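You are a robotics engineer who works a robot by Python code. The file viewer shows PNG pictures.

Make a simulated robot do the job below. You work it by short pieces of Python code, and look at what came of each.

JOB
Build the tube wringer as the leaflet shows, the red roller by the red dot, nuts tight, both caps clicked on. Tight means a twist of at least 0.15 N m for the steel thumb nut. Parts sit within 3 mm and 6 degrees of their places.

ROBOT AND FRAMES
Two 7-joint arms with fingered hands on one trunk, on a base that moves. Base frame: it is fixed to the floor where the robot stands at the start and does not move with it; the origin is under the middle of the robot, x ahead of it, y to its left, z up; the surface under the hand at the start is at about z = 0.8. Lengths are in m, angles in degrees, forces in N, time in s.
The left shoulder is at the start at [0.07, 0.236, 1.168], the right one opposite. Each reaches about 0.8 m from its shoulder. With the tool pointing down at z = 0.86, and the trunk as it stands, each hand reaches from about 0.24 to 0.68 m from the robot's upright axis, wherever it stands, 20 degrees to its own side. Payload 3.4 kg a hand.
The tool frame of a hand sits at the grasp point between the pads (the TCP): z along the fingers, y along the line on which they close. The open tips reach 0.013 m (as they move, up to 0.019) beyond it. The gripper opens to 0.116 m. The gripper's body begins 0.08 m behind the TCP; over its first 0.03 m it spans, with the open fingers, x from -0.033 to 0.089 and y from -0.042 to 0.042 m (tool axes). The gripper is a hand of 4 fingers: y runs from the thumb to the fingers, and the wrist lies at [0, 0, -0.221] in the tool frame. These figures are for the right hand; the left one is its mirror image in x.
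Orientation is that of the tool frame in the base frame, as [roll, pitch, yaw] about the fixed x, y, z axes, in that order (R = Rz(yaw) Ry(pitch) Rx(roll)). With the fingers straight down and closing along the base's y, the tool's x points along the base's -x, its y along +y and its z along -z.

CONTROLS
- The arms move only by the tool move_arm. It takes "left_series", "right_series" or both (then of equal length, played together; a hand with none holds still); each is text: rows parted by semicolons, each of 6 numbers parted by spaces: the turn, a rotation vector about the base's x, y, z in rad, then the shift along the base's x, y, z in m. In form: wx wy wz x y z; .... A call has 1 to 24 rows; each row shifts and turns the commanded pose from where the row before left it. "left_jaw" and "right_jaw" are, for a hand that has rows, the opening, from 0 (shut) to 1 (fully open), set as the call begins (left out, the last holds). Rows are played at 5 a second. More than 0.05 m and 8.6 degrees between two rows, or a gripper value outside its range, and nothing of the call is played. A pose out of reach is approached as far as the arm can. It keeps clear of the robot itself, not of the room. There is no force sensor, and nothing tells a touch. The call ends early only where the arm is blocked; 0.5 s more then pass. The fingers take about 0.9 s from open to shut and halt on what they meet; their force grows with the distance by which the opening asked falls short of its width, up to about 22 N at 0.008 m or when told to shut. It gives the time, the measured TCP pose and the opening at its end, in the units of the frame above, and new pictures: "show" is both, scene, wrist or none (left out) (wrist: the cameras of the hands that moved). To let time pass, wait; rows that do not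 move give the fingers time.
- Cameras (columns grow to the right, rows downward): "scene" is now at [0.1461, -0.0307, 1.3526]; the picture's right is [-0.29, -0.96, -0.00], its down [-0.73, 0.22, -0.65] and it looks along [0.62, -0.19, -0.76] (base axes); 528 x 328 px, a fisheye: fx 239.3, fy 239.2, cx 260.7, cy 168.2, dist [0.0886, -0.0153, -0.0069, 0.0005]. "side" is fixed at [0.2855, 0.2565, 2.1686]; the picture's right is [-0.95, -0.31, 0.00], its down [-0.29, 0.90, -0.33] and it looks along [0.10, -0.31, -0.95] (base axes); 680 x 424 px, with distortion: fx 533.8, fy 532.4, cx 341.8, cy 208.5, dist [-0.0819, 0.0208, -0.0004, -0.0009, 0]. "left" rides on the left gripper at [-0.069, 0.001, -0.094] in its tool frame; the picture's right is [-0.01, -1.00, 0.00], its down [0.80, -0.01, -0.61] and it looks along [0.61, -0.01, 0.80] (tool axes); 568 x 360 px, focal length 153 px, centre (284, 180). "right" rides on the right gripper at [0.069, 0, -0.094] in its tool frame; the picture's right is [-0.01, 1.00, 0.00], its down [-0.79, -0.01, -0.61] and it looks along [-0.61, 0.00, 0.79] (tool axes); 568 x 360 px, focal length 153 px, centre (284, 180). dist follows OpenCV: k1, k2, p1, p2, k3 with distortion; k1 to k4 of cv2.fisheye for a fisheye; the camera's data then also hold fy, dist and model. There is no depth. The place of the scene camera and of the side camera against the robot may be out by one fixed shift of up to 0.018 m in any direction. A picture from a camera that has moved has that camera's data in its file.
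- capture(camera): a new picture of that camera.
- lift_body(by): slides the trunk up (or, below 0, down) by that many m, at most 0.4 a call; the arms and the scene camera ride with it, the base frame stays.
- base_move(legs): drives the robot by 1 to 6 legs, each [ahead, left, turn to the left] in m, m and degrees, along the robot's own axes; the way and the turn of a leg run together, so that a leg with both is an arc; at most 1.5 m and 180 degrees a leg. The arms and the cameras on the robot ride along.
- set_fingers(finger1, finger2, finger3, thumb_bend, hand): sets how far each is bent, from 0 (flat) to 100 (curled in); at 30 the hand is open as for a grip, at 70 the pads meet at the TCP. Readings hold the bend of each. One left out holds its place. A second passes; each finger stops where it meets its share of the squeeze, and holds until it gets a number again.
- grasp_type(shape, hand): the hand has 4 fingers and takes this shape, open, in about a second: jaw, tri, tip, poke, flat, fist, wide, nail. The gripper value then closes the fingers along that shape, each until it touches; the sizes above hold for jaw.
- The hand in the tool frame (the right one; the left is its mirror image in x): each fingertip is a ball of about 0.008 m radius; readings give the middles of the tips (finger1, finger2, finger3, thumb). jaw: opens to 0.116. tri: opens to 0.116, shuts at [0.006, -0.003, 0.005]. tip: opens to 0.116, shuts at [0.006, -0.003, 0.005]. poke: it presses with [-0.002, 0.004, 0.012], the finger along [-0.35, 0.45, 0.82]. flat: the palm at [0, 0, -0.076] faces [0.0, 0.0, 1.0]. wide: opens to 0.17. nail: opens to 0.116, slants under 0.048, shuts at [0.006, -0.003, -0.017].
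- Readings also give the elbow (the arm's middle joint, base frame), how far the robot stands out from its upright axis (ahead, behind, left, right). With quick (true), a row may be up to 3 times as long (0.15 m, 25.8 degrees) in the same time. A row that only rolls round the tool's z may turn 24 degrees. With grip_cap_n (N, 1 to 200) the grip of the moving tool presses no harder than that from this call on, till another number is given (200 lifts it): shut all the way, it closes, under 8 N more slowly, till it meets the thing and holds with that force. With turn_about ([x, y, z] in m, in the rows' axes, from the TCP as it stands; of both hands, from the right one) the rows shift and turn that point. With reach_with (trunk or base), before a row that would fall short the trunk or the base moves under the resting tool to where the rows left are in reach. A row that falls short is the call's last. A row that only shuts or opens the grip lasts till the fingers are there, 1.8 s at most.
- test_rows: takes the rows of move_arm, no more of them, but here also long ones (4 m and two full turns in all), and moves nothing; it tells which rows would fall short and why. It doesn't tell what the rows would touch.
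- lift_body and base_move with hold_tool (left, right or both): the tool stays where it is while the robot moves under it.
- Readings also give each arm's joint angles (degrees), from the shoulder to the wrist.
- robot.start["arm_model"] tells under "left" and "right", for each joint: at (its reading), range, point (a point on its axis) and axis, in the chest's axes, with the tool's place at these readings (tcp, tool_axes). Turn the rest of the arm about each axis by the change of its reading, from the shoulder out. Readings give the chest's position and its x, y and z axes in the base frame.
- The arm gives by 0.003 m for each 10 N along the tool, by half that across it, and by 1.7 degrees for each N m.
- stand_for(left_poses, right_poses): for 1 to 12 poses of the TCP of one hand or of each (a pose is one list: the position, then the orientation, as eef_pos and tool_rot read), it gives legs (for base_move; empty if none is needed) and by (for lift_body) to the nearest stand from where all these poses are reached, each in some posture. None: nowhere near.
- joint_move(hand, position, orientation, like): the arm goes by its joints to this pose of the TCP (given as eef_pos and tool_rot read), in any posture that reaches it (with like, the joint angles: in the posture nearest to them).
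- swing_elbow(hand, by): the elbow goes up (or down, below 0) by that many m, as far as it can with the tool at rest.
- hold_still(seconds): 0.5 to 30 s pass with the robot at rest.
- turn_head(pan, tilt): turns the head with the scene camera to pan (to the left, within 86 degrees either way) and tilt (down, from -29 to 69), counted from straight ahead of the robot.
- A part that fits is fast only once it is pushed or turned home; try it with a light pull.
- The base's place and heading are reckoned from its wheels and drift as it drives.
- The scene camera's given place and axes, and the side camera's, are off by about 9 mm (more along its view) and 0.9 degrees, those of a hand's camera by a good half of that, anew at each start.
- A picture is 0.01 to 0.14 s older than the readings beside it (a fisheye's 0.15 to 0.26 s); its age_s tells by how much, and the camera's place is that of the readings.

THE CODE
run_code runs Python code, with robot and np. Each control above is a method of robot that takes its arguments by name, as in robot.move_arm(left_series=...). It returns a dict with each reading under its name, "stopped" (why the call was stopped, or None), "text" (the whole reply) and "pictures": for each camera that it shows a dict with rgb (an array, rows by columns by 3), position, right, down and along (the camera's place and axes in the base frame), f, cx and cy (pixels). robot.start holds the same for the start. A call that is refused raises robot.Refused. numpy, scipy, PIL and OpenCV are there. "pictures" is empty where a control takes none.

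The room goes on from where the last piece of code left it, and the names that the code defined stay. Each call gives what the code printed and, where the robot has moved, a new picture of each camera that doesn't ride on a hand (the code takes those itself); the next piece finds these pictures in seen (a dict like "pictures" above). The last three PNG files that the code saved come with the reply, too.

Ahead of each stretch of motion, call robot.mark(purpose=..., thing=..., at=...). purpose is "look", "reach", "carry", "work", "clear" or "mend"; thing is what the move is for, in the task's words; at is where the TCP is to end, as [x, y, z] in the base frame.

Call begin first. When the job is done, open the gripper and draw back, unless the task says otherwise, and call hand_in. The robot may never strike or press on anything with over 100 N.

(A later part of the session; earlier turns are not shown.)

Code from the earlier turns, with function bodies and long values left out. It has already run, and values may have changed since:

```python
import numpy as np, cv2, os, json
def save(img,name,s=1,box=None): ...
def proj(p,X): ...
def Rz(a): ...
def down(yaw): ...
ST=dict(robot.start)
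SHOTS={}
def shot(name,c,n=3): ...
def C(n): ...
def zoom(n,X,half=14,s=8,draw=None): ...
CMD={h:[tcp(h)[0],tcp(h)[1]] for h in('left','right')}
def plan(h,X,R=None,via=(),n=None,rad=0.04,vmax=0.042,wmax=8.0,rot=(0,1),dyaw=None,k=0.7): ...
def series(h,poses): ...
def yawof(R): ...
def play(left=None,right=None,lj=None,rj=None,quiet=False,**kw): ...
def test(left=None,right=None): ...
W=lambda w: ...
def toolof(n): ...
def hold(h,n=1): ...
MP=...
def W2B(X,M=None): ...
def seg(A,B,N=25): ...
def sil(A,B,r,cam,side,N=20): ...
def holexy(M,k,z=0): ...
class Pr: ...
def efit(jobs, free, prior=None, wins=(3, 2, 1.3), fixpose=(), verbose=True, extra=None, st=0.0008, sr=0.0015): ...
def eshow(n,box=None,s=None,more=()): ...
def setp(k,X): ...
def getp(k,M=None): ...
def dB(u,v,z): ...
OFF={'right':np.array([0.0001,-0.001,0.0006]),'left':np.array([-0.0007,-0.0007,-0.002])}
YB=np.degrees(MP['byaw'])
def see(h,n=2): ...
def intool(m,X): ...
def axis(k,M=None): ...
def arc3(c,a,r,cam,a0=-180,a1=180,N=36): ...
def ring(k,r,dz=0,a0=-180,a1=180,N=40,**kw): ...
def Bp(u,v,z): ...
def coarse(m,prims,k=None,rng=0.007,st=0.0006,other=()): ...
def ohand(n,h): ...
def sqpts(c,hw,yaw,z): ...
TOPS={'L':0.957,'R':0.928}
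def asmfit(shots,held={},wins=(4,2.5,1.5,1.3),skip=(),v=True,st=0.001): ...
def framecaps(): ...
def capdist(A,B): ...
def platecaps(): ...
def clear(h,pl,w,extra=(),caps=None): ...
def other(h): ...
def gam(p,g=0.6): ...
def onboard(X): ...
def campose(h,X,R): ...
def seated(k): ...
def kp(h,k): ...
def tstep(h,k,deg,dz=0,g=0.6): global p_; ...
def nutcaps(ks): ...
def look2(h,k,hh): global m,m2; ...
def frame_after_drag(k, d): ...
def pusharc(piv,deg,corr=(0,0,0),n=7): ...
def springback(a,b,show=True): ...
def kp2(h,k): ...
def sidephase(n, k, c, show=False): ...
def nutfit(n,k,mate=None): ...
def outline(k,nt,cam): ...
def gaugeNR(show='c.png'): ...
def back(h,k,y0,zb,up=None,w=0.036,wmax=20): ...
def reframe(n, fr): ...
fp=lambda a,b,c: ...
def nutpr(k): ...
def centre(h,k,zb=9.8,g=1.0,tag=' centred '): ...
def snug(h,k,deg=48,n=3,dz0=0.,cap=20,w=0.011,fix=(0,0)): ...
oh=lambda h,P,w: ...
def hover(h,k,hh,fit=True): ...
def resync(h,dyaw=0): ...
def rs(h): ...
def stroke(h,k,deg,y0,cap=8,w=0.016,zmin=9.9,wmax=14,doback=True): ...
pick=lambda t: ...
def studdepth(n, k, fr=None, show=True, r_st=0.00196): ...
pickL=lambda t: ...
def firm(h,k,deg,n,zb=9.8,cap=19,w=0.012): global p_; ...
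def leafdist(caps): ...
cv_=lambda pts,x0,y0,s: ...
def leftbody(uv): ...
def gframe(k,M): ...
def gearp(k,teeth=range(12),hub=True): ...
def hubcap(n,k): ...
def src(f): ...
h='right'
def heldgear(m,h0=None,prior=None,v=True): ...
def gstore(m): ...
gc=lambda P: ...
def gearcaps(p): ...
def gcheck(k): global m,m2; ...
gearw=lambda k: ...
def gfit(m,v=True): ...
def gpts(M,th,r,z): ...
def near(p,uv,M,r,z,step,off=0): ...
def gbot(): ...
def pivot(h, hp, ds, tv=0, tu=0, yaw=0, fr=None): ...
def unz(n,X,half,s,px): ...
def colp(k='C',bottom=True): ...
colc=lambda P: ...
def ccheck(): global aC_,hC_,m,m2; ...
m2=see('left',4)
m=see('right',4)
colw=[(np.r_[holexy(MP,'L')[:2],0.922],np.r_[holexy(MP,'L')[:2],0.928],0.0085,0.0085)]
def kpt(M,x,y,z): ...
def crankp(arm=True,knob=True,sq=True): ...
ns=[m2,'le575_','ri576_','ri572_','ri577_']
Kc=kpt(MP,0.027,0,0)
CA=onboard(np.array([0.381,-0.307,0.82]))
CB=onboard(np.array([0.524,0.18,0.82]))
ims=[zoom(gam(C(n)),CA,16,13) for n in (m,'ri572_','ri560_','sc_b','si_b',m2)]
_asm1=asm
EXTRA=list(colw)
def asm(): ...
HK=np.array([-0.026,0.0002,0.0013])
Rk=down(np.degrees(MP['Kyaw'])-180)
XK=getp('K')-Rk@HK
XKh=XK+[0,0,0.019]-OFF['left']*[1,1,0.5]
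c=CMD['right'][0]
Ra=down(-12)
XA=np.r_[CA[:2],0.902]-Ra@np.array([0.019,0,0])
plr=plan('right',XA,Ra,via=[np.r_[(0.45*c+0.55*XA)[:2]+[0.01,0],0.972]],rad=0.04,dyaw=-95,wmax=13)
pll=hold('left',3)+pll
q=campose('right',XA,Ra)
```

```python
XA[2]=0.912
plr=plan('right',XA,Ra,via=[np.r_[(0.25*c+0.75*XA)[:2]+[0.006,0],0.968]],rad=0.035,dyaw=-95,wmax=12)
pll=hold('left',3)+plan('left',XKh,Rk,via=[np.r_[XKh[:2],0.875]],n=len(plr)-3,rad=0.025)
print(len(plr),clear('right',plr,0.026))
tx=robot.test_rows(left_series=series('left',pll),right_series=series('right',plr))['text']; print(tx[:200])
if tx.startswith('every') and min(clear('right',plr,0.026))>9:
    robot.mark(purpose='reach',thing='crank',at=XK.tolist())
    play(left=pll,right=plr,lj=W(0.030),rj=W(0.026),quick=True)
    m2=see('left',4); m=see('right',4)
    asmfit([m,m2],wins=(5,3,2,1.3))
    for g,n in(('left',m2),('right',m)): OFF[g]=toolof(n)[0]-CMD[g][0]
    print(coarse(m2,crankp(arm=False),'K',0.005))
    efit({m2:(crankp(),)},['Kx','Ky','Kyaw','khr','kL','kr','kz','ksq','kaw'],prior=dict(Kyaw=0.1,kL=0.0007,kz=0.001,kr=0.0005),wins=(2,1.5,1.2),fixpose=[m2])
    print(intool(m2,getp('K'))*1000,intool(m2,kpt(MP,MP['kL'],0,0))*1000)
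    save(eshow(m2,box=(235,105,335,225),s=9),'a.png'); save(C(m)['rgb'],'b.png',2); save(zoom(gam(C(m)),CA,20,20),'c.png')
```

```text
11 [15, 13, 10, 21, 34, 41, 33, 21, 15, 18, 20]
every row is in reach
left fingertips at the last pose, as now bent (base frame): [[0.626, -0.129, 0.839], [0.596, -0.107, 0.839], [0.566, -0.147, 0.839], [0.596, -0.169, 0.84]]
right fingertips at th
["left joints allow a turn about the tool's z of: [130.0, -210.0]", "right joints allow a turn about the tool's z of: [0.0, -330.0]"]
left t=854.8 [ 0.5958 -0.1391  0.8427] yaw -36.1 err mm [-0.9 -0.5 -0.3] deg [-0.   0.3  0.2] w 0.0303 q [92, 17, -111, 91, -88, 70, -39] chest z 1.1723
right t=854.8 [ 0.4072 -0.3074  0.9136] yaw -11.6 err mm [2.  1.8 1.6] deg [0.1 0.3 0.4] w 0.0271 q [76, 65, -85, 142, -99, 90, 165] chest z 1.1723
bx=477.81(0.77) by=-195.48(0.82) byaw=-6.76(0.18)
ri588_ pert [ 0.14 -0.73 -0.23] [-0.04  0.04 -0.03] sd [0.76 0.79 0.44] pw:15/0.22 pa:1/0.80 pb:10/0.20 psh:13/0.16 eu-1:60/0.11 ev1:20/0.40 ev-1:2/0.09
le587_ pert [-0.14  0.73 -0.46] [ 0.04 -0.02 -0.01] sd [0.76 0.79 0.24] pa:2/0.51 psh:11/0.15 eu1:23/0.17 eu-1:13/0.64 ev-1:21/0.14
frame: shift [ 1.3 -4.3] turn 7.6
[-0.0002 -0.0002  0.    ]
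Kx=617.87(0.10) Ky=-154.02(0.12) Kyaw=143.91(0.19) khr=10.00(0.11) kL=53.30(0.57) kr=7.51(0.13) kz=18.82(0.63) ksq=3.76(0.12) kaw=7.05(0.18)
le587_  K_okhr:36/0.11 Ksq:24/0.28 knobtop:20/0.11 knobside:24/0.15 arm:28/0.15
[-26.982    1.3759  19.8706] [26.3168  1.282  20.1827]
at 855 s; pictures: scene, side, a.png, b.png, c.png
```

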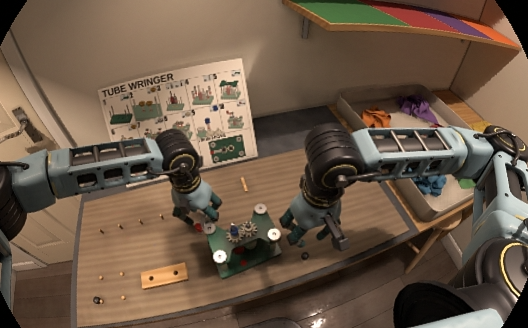

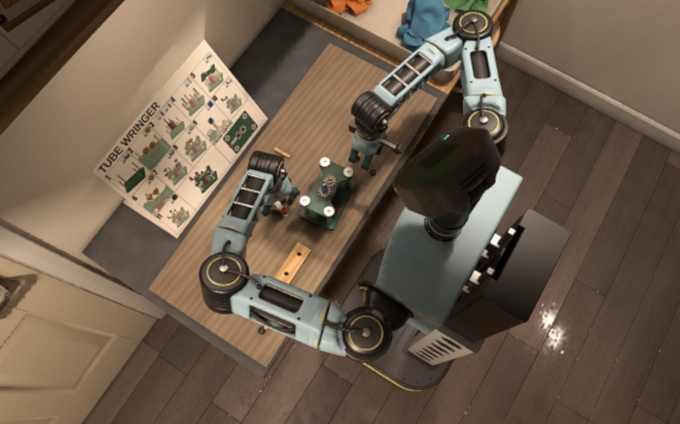

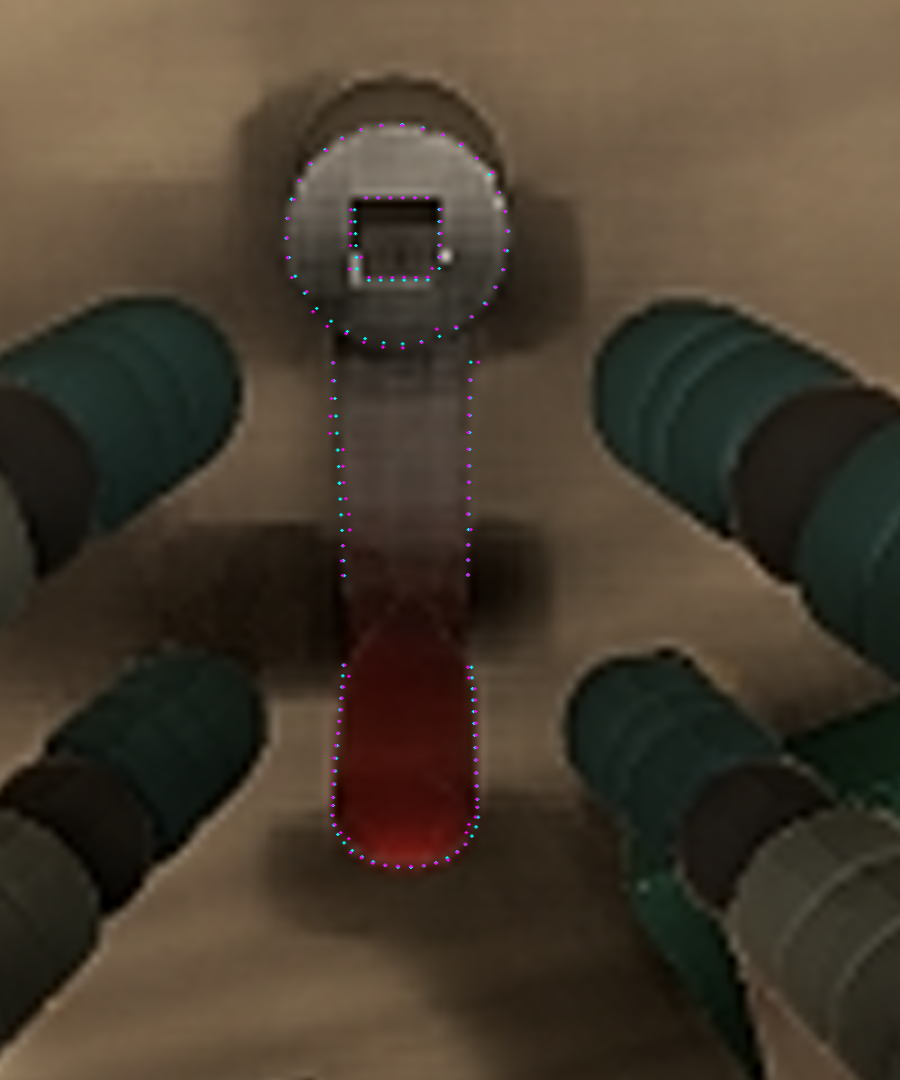

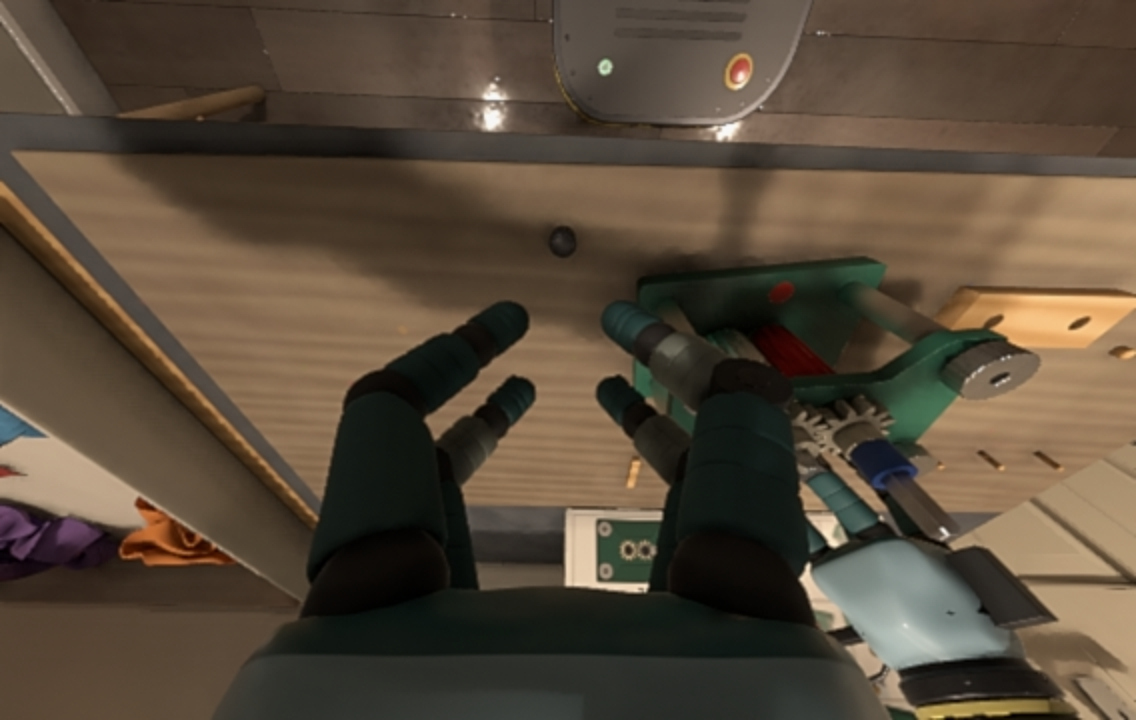

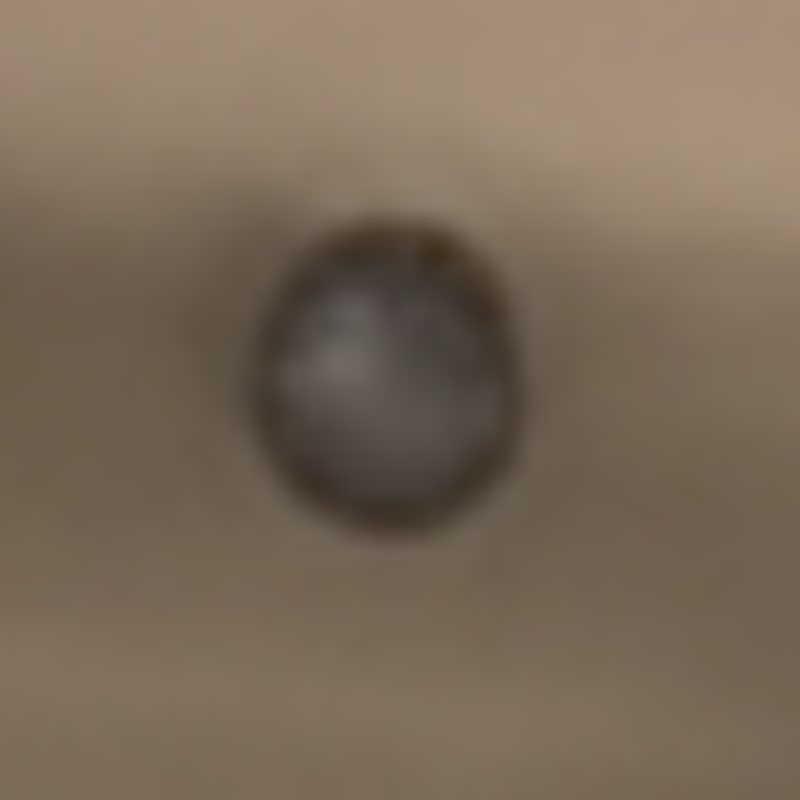

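```python
h='left'
def kfit(n,free=('Kx','Ky','Kyaw'),prior=None,v=True,other_=()):
    pr=dict(Kyaw=0.1,Ktx=0.06,Kty=0.06,Kz=0.001); pr.update(prior or {})
    efit({n:(crankp(),(),other_)},list(free),prior=pr,wins=(2,1.5,1.2),fixpose=[n],verbose=v)
    a,b=intool(n,getp('K')),intool(n,kpt(MP,MP['kL'],0,0)); print('hub',(a*1000).round(2),'knob',(b*1000).round(2),'tilt uv',np.degrees(axis('K')@Rz(YB))[:2].round(1),'yaw rel %.1f'%(np.degrees(MP['Kyaw'])-YB)); return a
x=intool(m2,getp('K'))
rs(h); c,R=CMD[h]; X=c+R@(x-HK)
play(left=plan(h,X,n=3,k=0.5),lj=W(0.024),grip_cap_n=7)
m2=see('left',4); OFF[h]=toolof(m2)[0]-CMD[h][0]
print(coarse(m2,crankp(arm=False),'K',0.004,st=0.0005)); x=kfit(m2); print(ST['left_fingertips'])
save(eshow(m2,box=(235,105,335,235),s=8),'a.png')
```

```text
resync [-0.5  0.5  0.7]
["left joints allow a turn about the tool's z of: [130.0, -210.0]"]
left t=856.0 [ 0.5976 -0.1386  0.8241] yaw -36.1 err mm [-0.1 -0.8 -1. ] deg [0.1 0.3 0.2] w 0.024 q [90, 16, -112, 89, -89, 68, -40] chest z 1.1723
[0. 0. 0.]
Kx=617.53(0.11) Ky=-154.64(0.12) Kyaw=142.73(0.19)
le589_  K_okhr:35/0.29 Ksq:24/0.64 knobtop:20/0.17 knobside:24/0.18 arm:26/0.31
hub [-25.6   -0.99   1.57] knob [27.69  0.05  1.94] tilt uv [0. 0.] yaw rel 149.5
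[[-0.019, 0.0189, 0.0043], [0.0188, 0.0186, 0.0052], [0.0183, -0.0194, 0.0035], [-0.0182, -0.0197, 0.0048]]
at 856 s; pictures: scene, side, a.png
```

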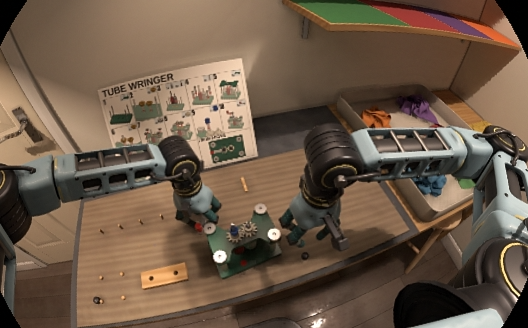

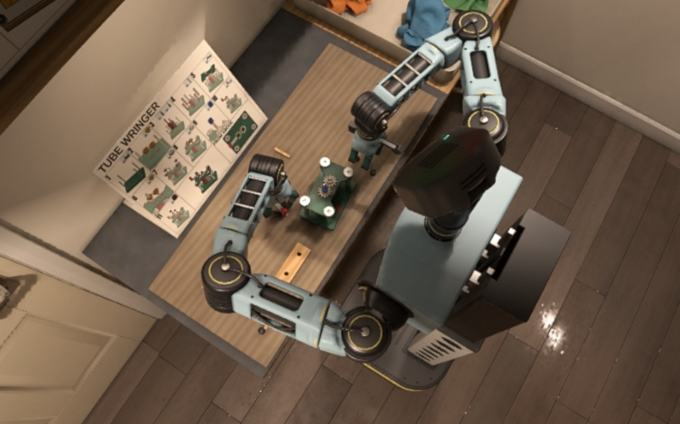

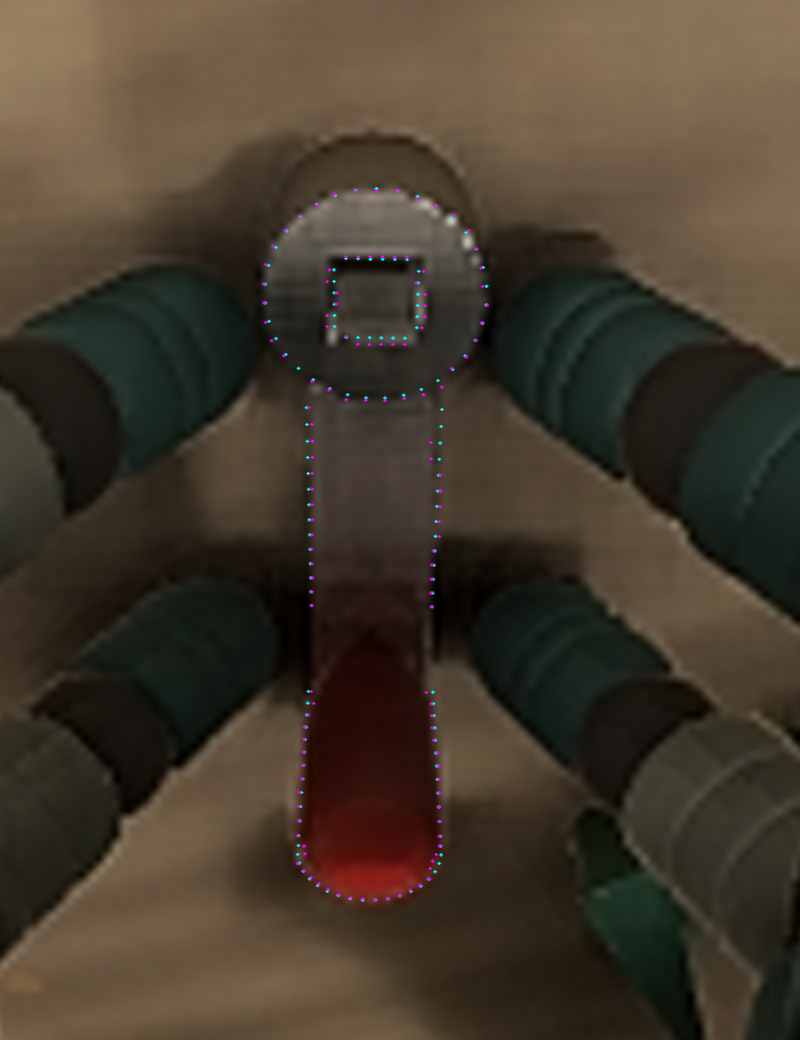

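```python
play(left=hold(h,3),lj=W(0.005),quiet=True); print(ST['left_fingertips'],ST['left_gripper_width'])
m2=see('left',3); x=kfit(m2,v=False)
KH={}
def kstore(n):
    t,R=toolof(n); KH.update(p=intool(n,getp('K')),a=R.T@axis('K'),yaw=np.degrees(MP['Kyaw'])-yawof(R))
def kheld(n,v=True,other_=()):
    t,R=toolof(n); setp('K',t+R@KH['p']); a=R@KH['a']; MP['Ktx'],MP['Kty']=a[0]/a[2],a[1]/a[2]; MP['Kyaw']=np.radians(yawof(R)+KH['yaw'])
    print('coarse',(coarse(n,crankp(arm=False),'K',0.004,st=0.0005)*1000).round(1))
    kfit(n,('Kx','Ky','Kz','Kyaw','Ktx','Kty'),v=v,other_=other_); kstore(n)
kstore(m2)
Rq=down(YB-94); XQ=np.r_[holexy(MP,'L')[:2],0.9475]-Rq@KH['p']
robot.mark(purpose='carry',thing='crank',at=XQ.tolist())
play(left=plan(h,CMD[h][0]+[0,0,0.022],n=3,k=0.5))
m2=see('left',4); kheld(m2); print(ST['left_fingertips'],ST['left_gripper_width'])
save(eshow(m2,box=(235,105,335,235),s=8),'a.png')
```

```text
["left joints allow a turn about the tool's z of: [130.0, -210.0]"]
[[-0.018, 0.0152, 0.0041], [0.0188, 0.0095, 0.0028], [0.0184, -0.0096, 0.0031], [-0.0178, -0.0138, 0.0039]] 0.013
hub [-25.52  -0.35   1.51] knob [27.78 -0.44  1.86] tilt uv [0. 0.] yaw rel 150.7
["left joints allow a turn about the tool's z of: [130.0, -210.0]"]
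left t=858.5 [ 0.5992 -0.1401  0.8463] yaw -36.1 err mm [ 1.5 -2.3 -0.8] deg [0.1 0.3 0.2] w 0.0131 q [92, 17, -110, 91, -88, 70, -40] chest z 1.1723
coarse [0.  0.5 0. ]
Kx=618.90(0.31) Ky=-154.08(0.25) Kz=845.31(0.87) Kyaw=143.99(0.26) Ktx=0.08(0.72) Kty=1.30(0.68)
le591_  K_okhr:22/0.34 Ksq:18/0.27 knobtop:20/0.16 knobside:10/0.11 arm:24/0.20
hub [-25.36  -0.27   1.37] knob [27.93 -0.36  2.2 ] tilt uv [-0.1  1.3] yaw rel 150.8
[[-0.0185, 0.014, 0.0045], [0.0188, 0.0095, 0.0028], [0.0184, -0.0096, 0.0031], [-0.0182, -0.0126, 0.0036]] 0.0131
at 859 s; pictures: scene, side, a.png
```

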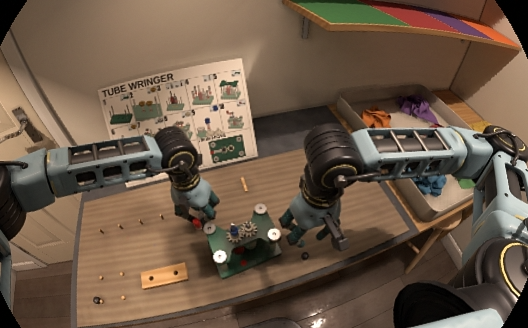

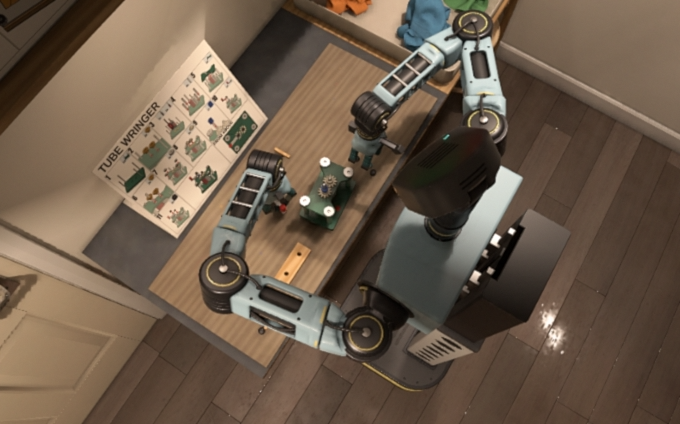

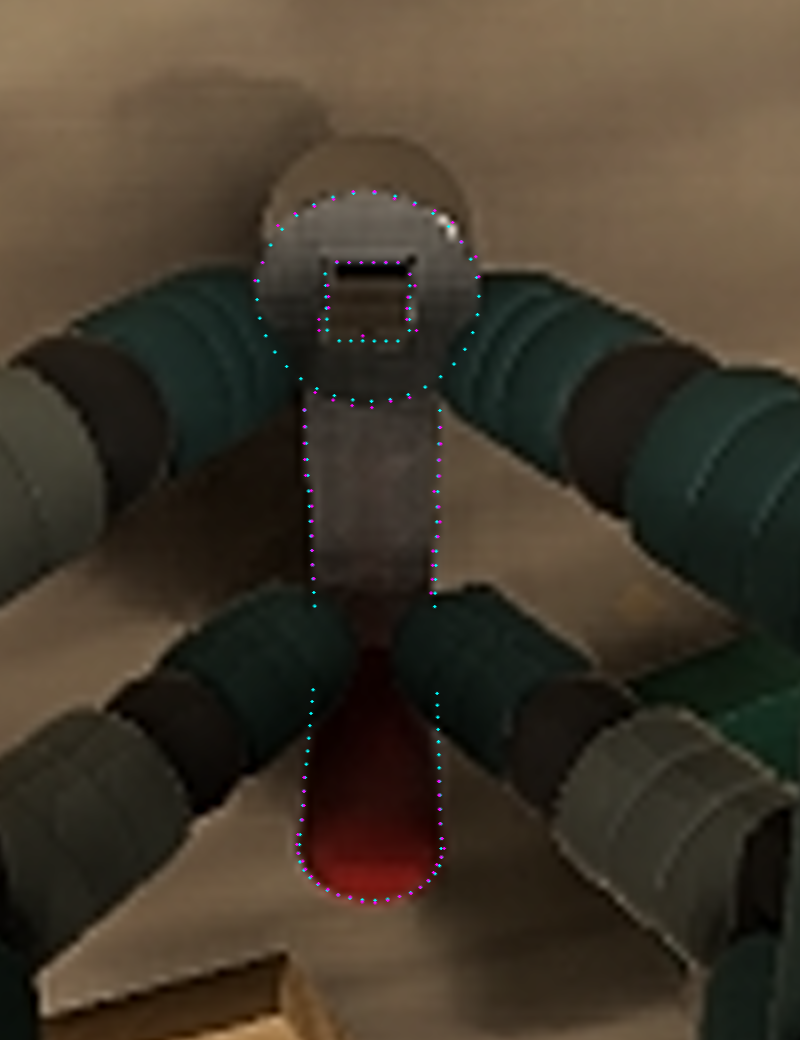

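```python
Rq=down(YB+86.5-KH['yaw']); print(yawof(Rq)-YB)
XQ=np.r_[holexy(MP,'L')[:2],0.957+0.014+0.007]-Rq@KH['p']-np.array([0.0,-0.0003,0.0])
rs(h); c=CMD[h][0]
pl=plan(h,XQ,Rq,via=[c+[0,0,0.10],XQ+dB(50,8,14)],rad=0.05,rot=(0.2,0.95))
kc=lambda P:[(P[0]+P[1]@(KH['p']+[0,0,0.007]),P[0]+P[1]@(KH['p']+[0.0535,0,0.007]),0.0105,0.009)]
cl=[round(capdist(kc(P),framecaps()+platecaps())*1000) for P in pl]
print(len(pl),clear(h,pl,0.013),cl,min([round(capdist(oh(h,P,0.013),oh('right',CMD['right'],0.027))*1000) for P in pl]))
tx=robot.test_rows(left_series=series('left',pl))['text']; print(tx[:60])
def kcheck():
    global m,m2
    m2=see('left',4); m=see('right',4)
    asmfit([m,m2],held={'left':[(KH['p']+[0,0,0.005],KH['p']+[0.0535,0,0.008],0.013,0.011),(KH['p']+[0.0535,0,0],KH['p']+[0.0535,0,-0.015],0.009,0.009)]},wins=(5,3,2,1.3),v=False)
    for g,n in(('left',m2),('right',m)): OFF[g]=toolof(n)[0]-CMD[g][0]
    kheld(m2)
    b=kpt(MP,0,0,-0.014)
    print('bottom rel shaft',(W2B(b)-W2B(np.r_[holexy(MP,'L')[:2],TOPS['L']]))*1000, ST['left_fingertips'])
    sh=[sqpts(holexy(MP,'L'),0.0035,np.radians(YB-4),z) for z in(0.954,0.9335)]
    save(eshow(m2,box=(235,90,335,235),s=7,more=sh),'a.png')
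    save(zoom(gam(C(m)),b,45,11,draw=[(s_,(255,0,0)) for s_ in sh]+[(arc3(b,axis('K'),0.010,C(m)['position']),(0,255,255)),(arc3(getp('K'),axis('K'),0.010,C(m)['position']),(0,255,255))]),'b.png')
if tx.startswith('every') and min(cl)>=1:
    play(left=pl); kcheck()
```

```text
-93.59275770298063
15 [18, 18, 21, 25, 30, 35, 41, 47, 53, 46, 33, 21, 13, 12, 13] [45, 45, 45, 41, 41, 43, 47, 51, 54, 57, 40, 25, 12, 4, 1] 47
every row is in reach
left fingertips at the last pose, as n
["left joints allow a turn about the tool's z of: [90.0, -300.0]"]
left t=862.0 [ 0.4845 -0.1569  0.9784] yaw -100.2 err mm [ 0.  -2.1 -1. ] deg [0.2 0.2 0.2] w 0.013 q [105, 16, -97, 112, -78, 82, -83] chest z 1.1703
frame: shift [ 0.6 -4.7] turn 7.1
coarse [0.5 0.  0. ]
Kx=479.15(0.14) Ky=-181.96(0.35) Kz=977.25(0.86) Kyaw=79.93(0.23) Ktx=0.60(0.62) Kty=0.50(0.80)
le592_  K_okhr:22/0.36 Ksq:24/0.36 knobtop:20/0.10 knobside:10/0.12 arm:25/0.36
hub [-25.67   0.     1.64] knob [27.62 -0.17  2.24] tilt uv [0.5 0.6] yaw rel 87.2
bottom rel shaft [ 0.1934 -1.6287  6.2506] [[-0.0185, 0.014, 0.0045], [0.0184, 0.009, 0.0034], [0.0184, -0.0096, 0.0031], [-0.0182, -0.0126, 0.0036]]
at 862 s; pictures: scene, side, a.png, b.png
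```

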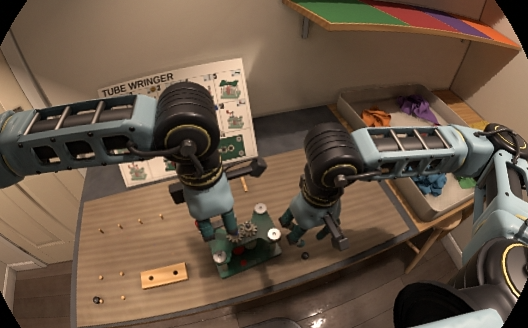

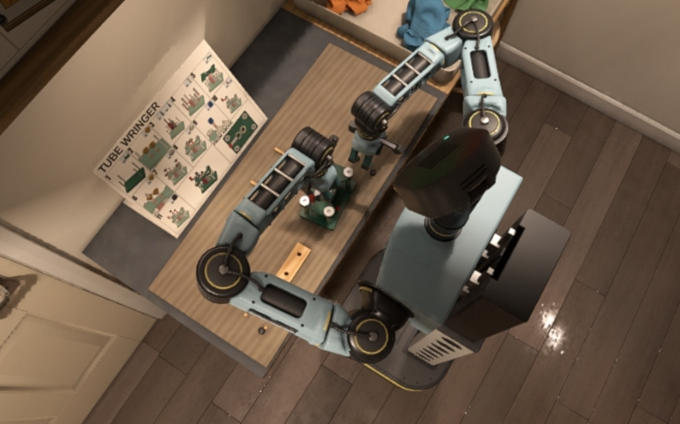

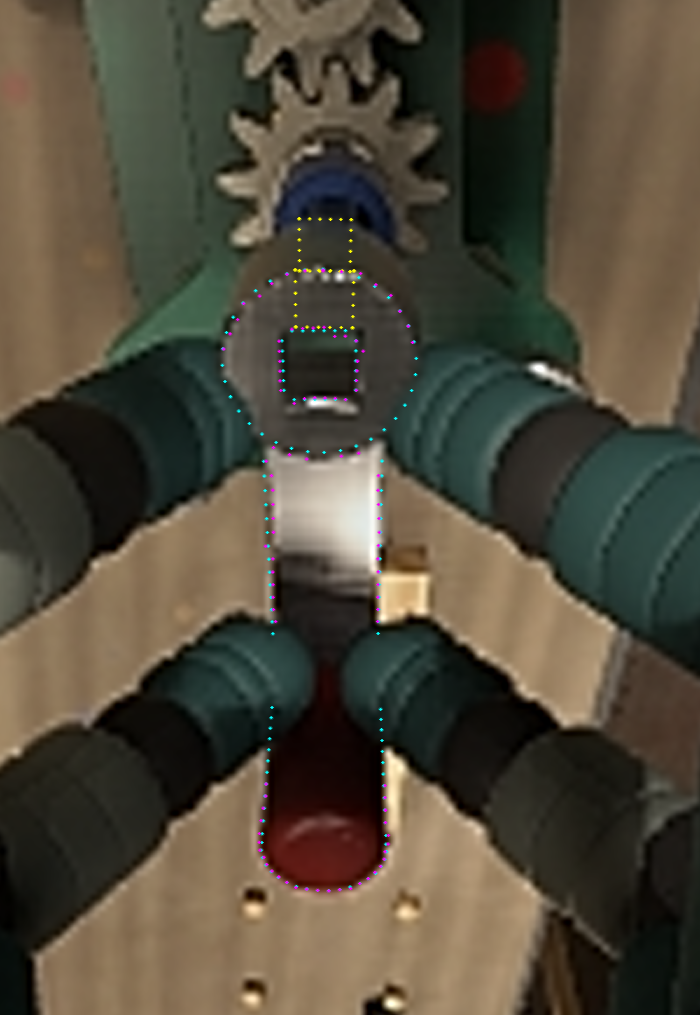

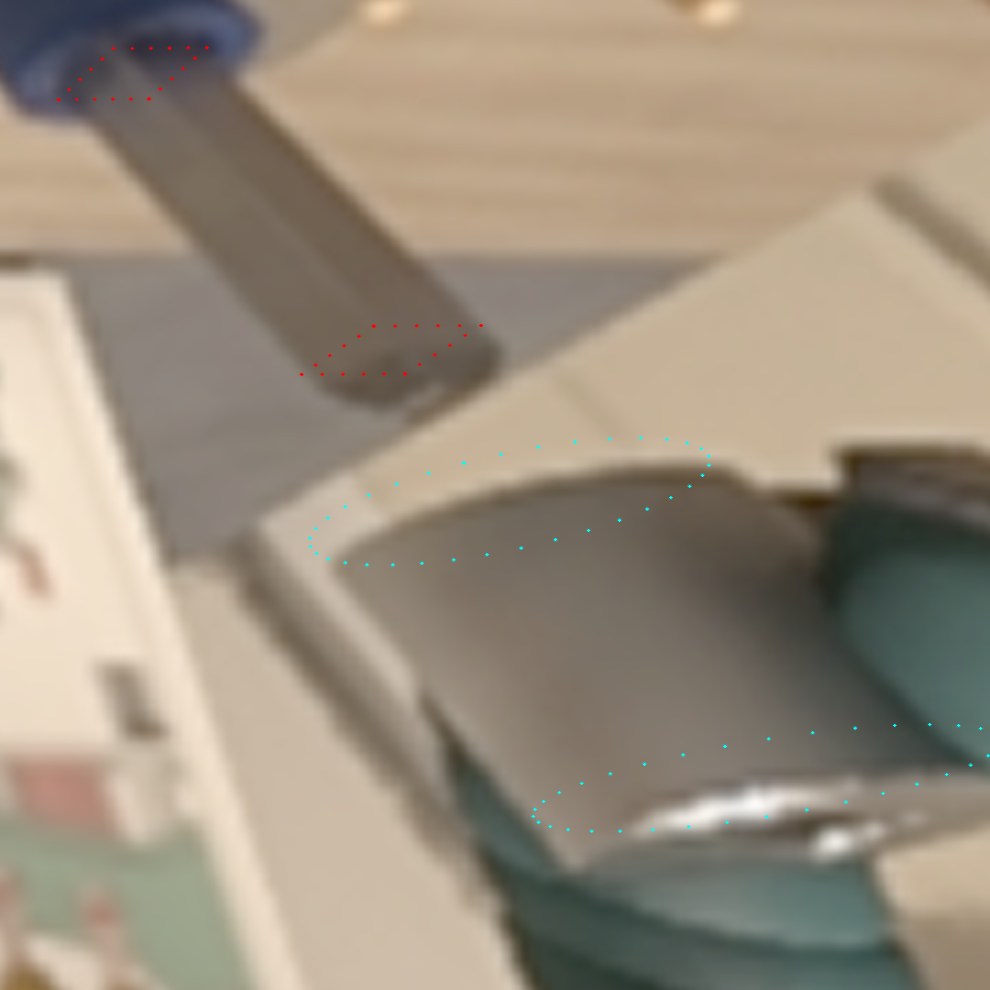

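```python
rs(h)
hb=KH['p']+[0,0,0.014]
pl=pivot(h,hb,[(-1.0,1.8,-2.5),(-1.2,2.2,-5.5),(-0.5,2.0,-8),(-1.0,1.5,-10),(-1.4,2.0,-12),(-1.0,2.0,-14.5)],yaw=-1.2,fr=[0.6,1,1,1,1,1])
play(left=pl); kcheck()
```

```text
["left joints allow a turn about the tool's z of: [80.0, -300.0]"]
left t=863.6 [ 0.4819 -0.1519  0.9634] yaw -101.2 err mm [-2.3  0.9 -1.5] deg [0.2 0.3 0.4] w 0.013 q [103, 17, -98, 112, -80, 81, -84] chest z 1.1703
frame: shift [ 1.1 -5.3] turn 7.2
coarse [0. 1. 0.]
Kx=478.49(0.15) Ky=-179.45(0.37) Kz=962.80(0.85) Kyaw=79.11(0.24) Ktx=1.44(0.59) Kty=0.56(0.77)
le594_  K_okhr:20/0.65 Ksq:24/0.31 knobtop:20/0.10 knobside:10/0.15 arm:25/0.24
hub [-25.53   0.07   1.46] knob [27.76 -0.37  2.52] tilt uv [1.4 0.7] yaw rel 86.3
bottom rel shaft [-1.5855  1.2425 -8.19  ] [[-0.0185, 0.014, 0.0045], [0.0184, 0.009, 0.0034], [0.0184, -0.0096, 0.0031], [-0.0182, -0.0126, 0.0036]]
at 864 s; pictures: scene, side, a.png, b.png
```

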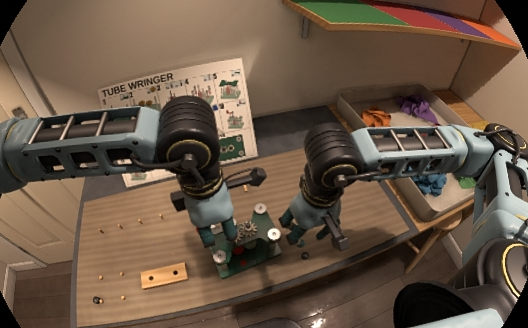

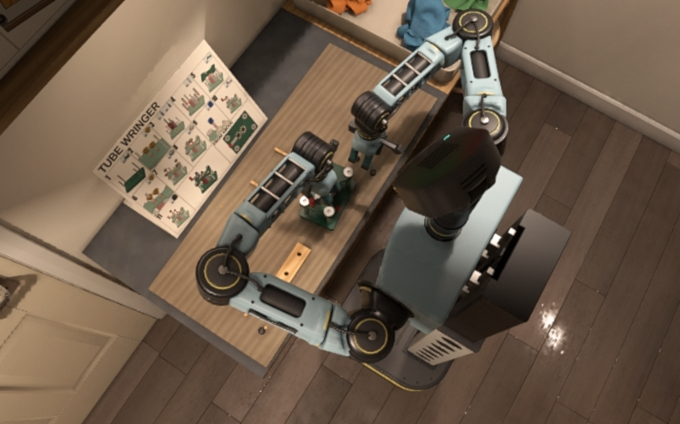

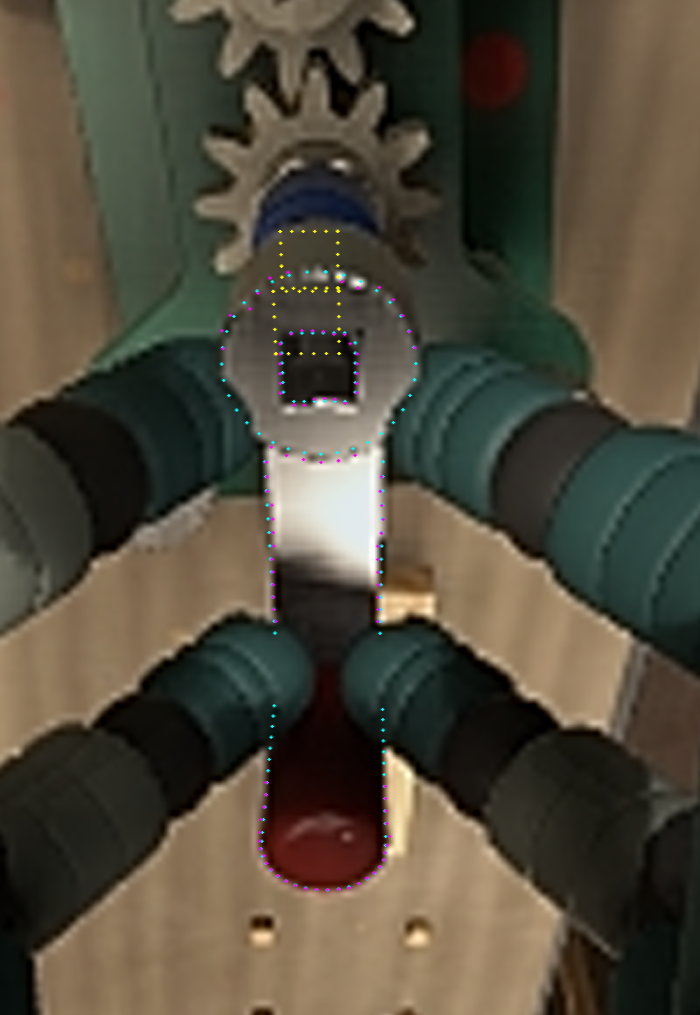

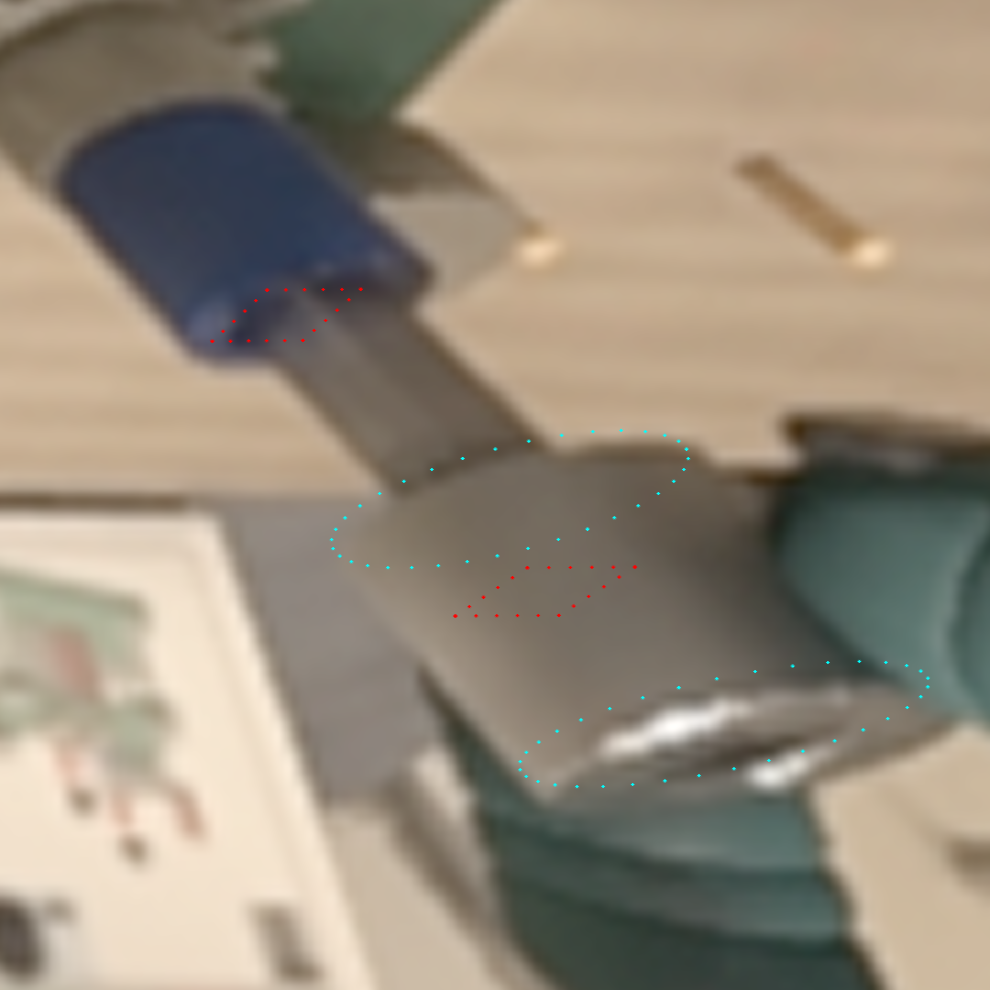

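```python
rs(h)
pl=pivot(h,hb,[(0.7,-0.8,-3.5),(0.9,-1.0,-8.5),(0.9,-1.0,-13),(0.9,-1.0,-16.0)],yaw=3.2,fr=[0,0.2,0.7,1])
play(left=pl); kcheck()
```

```text
["left joints allow a turn about the tool's z of: [90.0, -290.0]"]
left t=864.9 [ 0.4827 -0.1534  0.9497] yaw -98.3 err mm [-0.9  0.3  0.8] deg [0.6 0.4 0.1] w 0.013 q [102, 16, -100, 112, -81, 80, -80] chest z 1.1703
frame: shift [ 1.5 -4.5] turn 7.2
coarse [ 0.  -0.5  0. ]
Kx=479.73(0.16) Ky=-179.37(0.37) Kz=947.55(0.86) Kyaw=82.29(0.29) Ktx=1.53(0.58) Kty=0.60(0.78)
le596_  K_okhr:17/0.33 Ksq:23/0.61 knobtop:20/0.10 knobside:10/0.20 arm:26/0.16
hub [-26.07  -0.1    1.14] knob [27.21 -0.62  2.22] tilt uv [1.4 0.8] yaw rel 89.5
bottom rel shaft [ -0.6313   0.6531 -23.44  ] [[-0.0185, 0.014, 0.0045], [0.0184, 0.009, 0.0034], [0.0184, -0.0096, 0.0031], [-0.0182, -0.0146, 0.0034]]
at 865 s; pictures: scene, side, a.png, b.png
```

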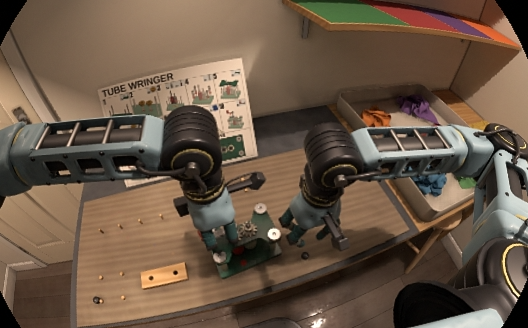

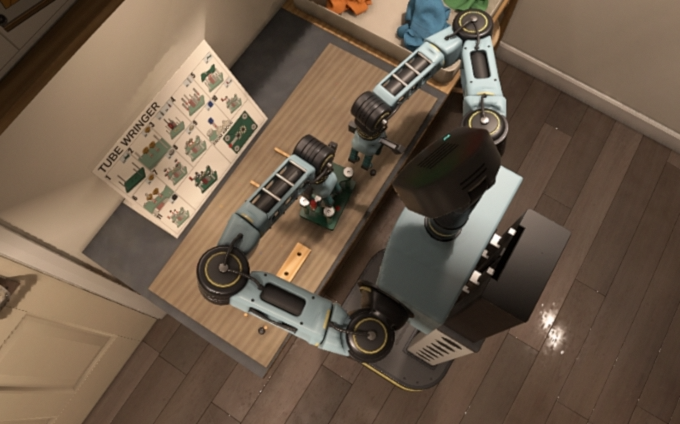

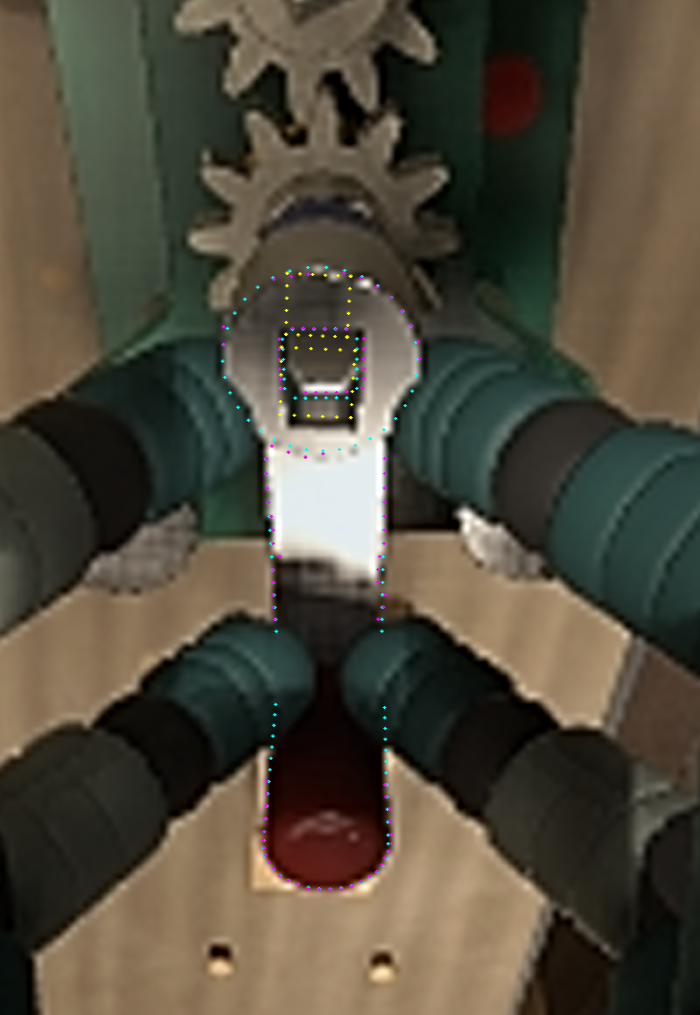

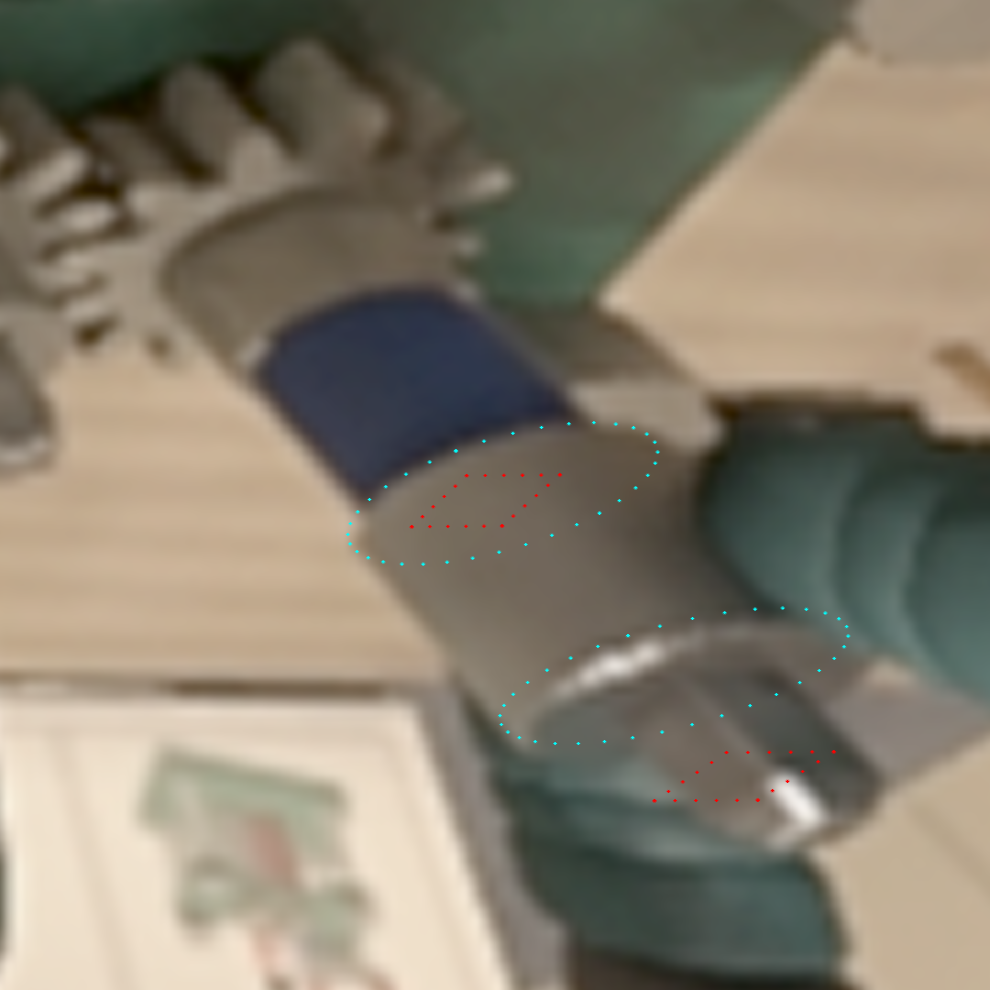

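```python
def closeviews(Xf,nmax=12,minel=0,maxel=60):
    out=[]
    for n,p in SHOTS.items():
        if p['cam'] not in('left','right') or 'st' not in p: continue
        try: q=C(n)
        except Exception: continue
        X=Xf(p['st']['time']); d=X-q['position']; 
        if d@q['along']<0.02: continue
        uv=proj(q,X)[0]; el=np.degrees(np.arcsin(-d[2]/np.linalg.norm(d)))
        if not(15<uv[0]<553 and 15<uv[1]<345) or not(minel<el<maxel): continue
        sc=np.linalg.norm(proj(q,X+[0,0,0.005])[0]-uv)
        sub=q['rgb'][int(uv[1])-14:int(uv[1])+15,int(uv[0])-14:int(uv[0])+15].astype(float)
        wood=((sub[...,0]>sub[...,1]+4)&(sub[...,1]>sub[...,2]+4)).mean()
        if wood>0.6: out.append((sc,n,round(el),round(np.linalg.norm(d),3),p['st']['time'],X))
    out.sort(key=lambda a:-a[0]); res=[]
    for o_ in out:
        if all(np.linalg.norm(C(o_[1])['position']-C(r_[1])['position'])>0.02 for r_ in res): res.append(o_)
    return res[:nmax]
res=closeviews(lambda t:(CA if t>450 else np.array([0.381,-0.307,0.82]))-[0,0,0.004]); print([r_[1:5] for r_ in res])
ims=[zoom(gam(C(r_[1])),r_[5],20,8) for r_ in res]; ims+=[ims[0]*0]*(12-len(ims))
save(np.vstack([np.hstack(ims[i:i+4]) for i in(0,4,8)]),'a.png')
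resB=closeviews(lambda t:(CB if t>450 else np.array([0.524,0.18,0.82]))-[0,0,0.004]); print([r_[1:5] for r_ in resB])
ims=[zoom(gam(C(r_[1])),r_[5],20,8) for r_ in resB]; ims+=[ims[0]*0]*(12-len(ims))
save(np.vstack([np.hstack(ims[i:i+4]) for i in(0,4,8)]),'b.png')
```

```text
[('le590_', 21, np.float64(0.315), 857.3), ('ri011_', 38, np.float64(0.163), 14.9), ('ri092_', 31, np.float64(0.193), 155.1), ('le591_', 24, np.float64(0.324), 858.5), ('ri101_', 23, np.float64(0.211), 168.8), ('ri102_', 24, np.float64(0.205), 171.6), ('ri5', 41, np.float64(0.187), 12.4), ('le308_', 27, np.float64(0.384), 520.8), ('ri089_', 38, np.float64(0.211), 152.3), ('ri105_', 29, np.float64(0.214), 178.6), ('ri013_', 47, np.float64(0.191), 17.2), ('ri132_', 20, np.float64(0.299), 211.6)]
[('le073_', 40, np.float64(0.246), 116.4), ('le404_', 32, np.float64(0.386), 605.7), ('ri364_', 23, np.float64(0.484), 570.3), ('ri291_', 23, np.float64(0.479), 504.2), ('le080_', 38, np.float64(0.259), 132.8), ('le074_', 46, np.float64(0.27), 118.9), ('le474_', 29, np.float64(0.412), 704.8), ('le081_', 44, np.float64(0.281), 135.4), ('le118_', 50, np.float64(0.356), 192.3), ('ri014_', 20, np.float64(0.474), 20.5), ('le549_', 28, np.float64(0.416), 810.9), ('le542_', 28, np.float64(0.411), 806.4)]
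at 865 s; pictures: a.png, b.png
```

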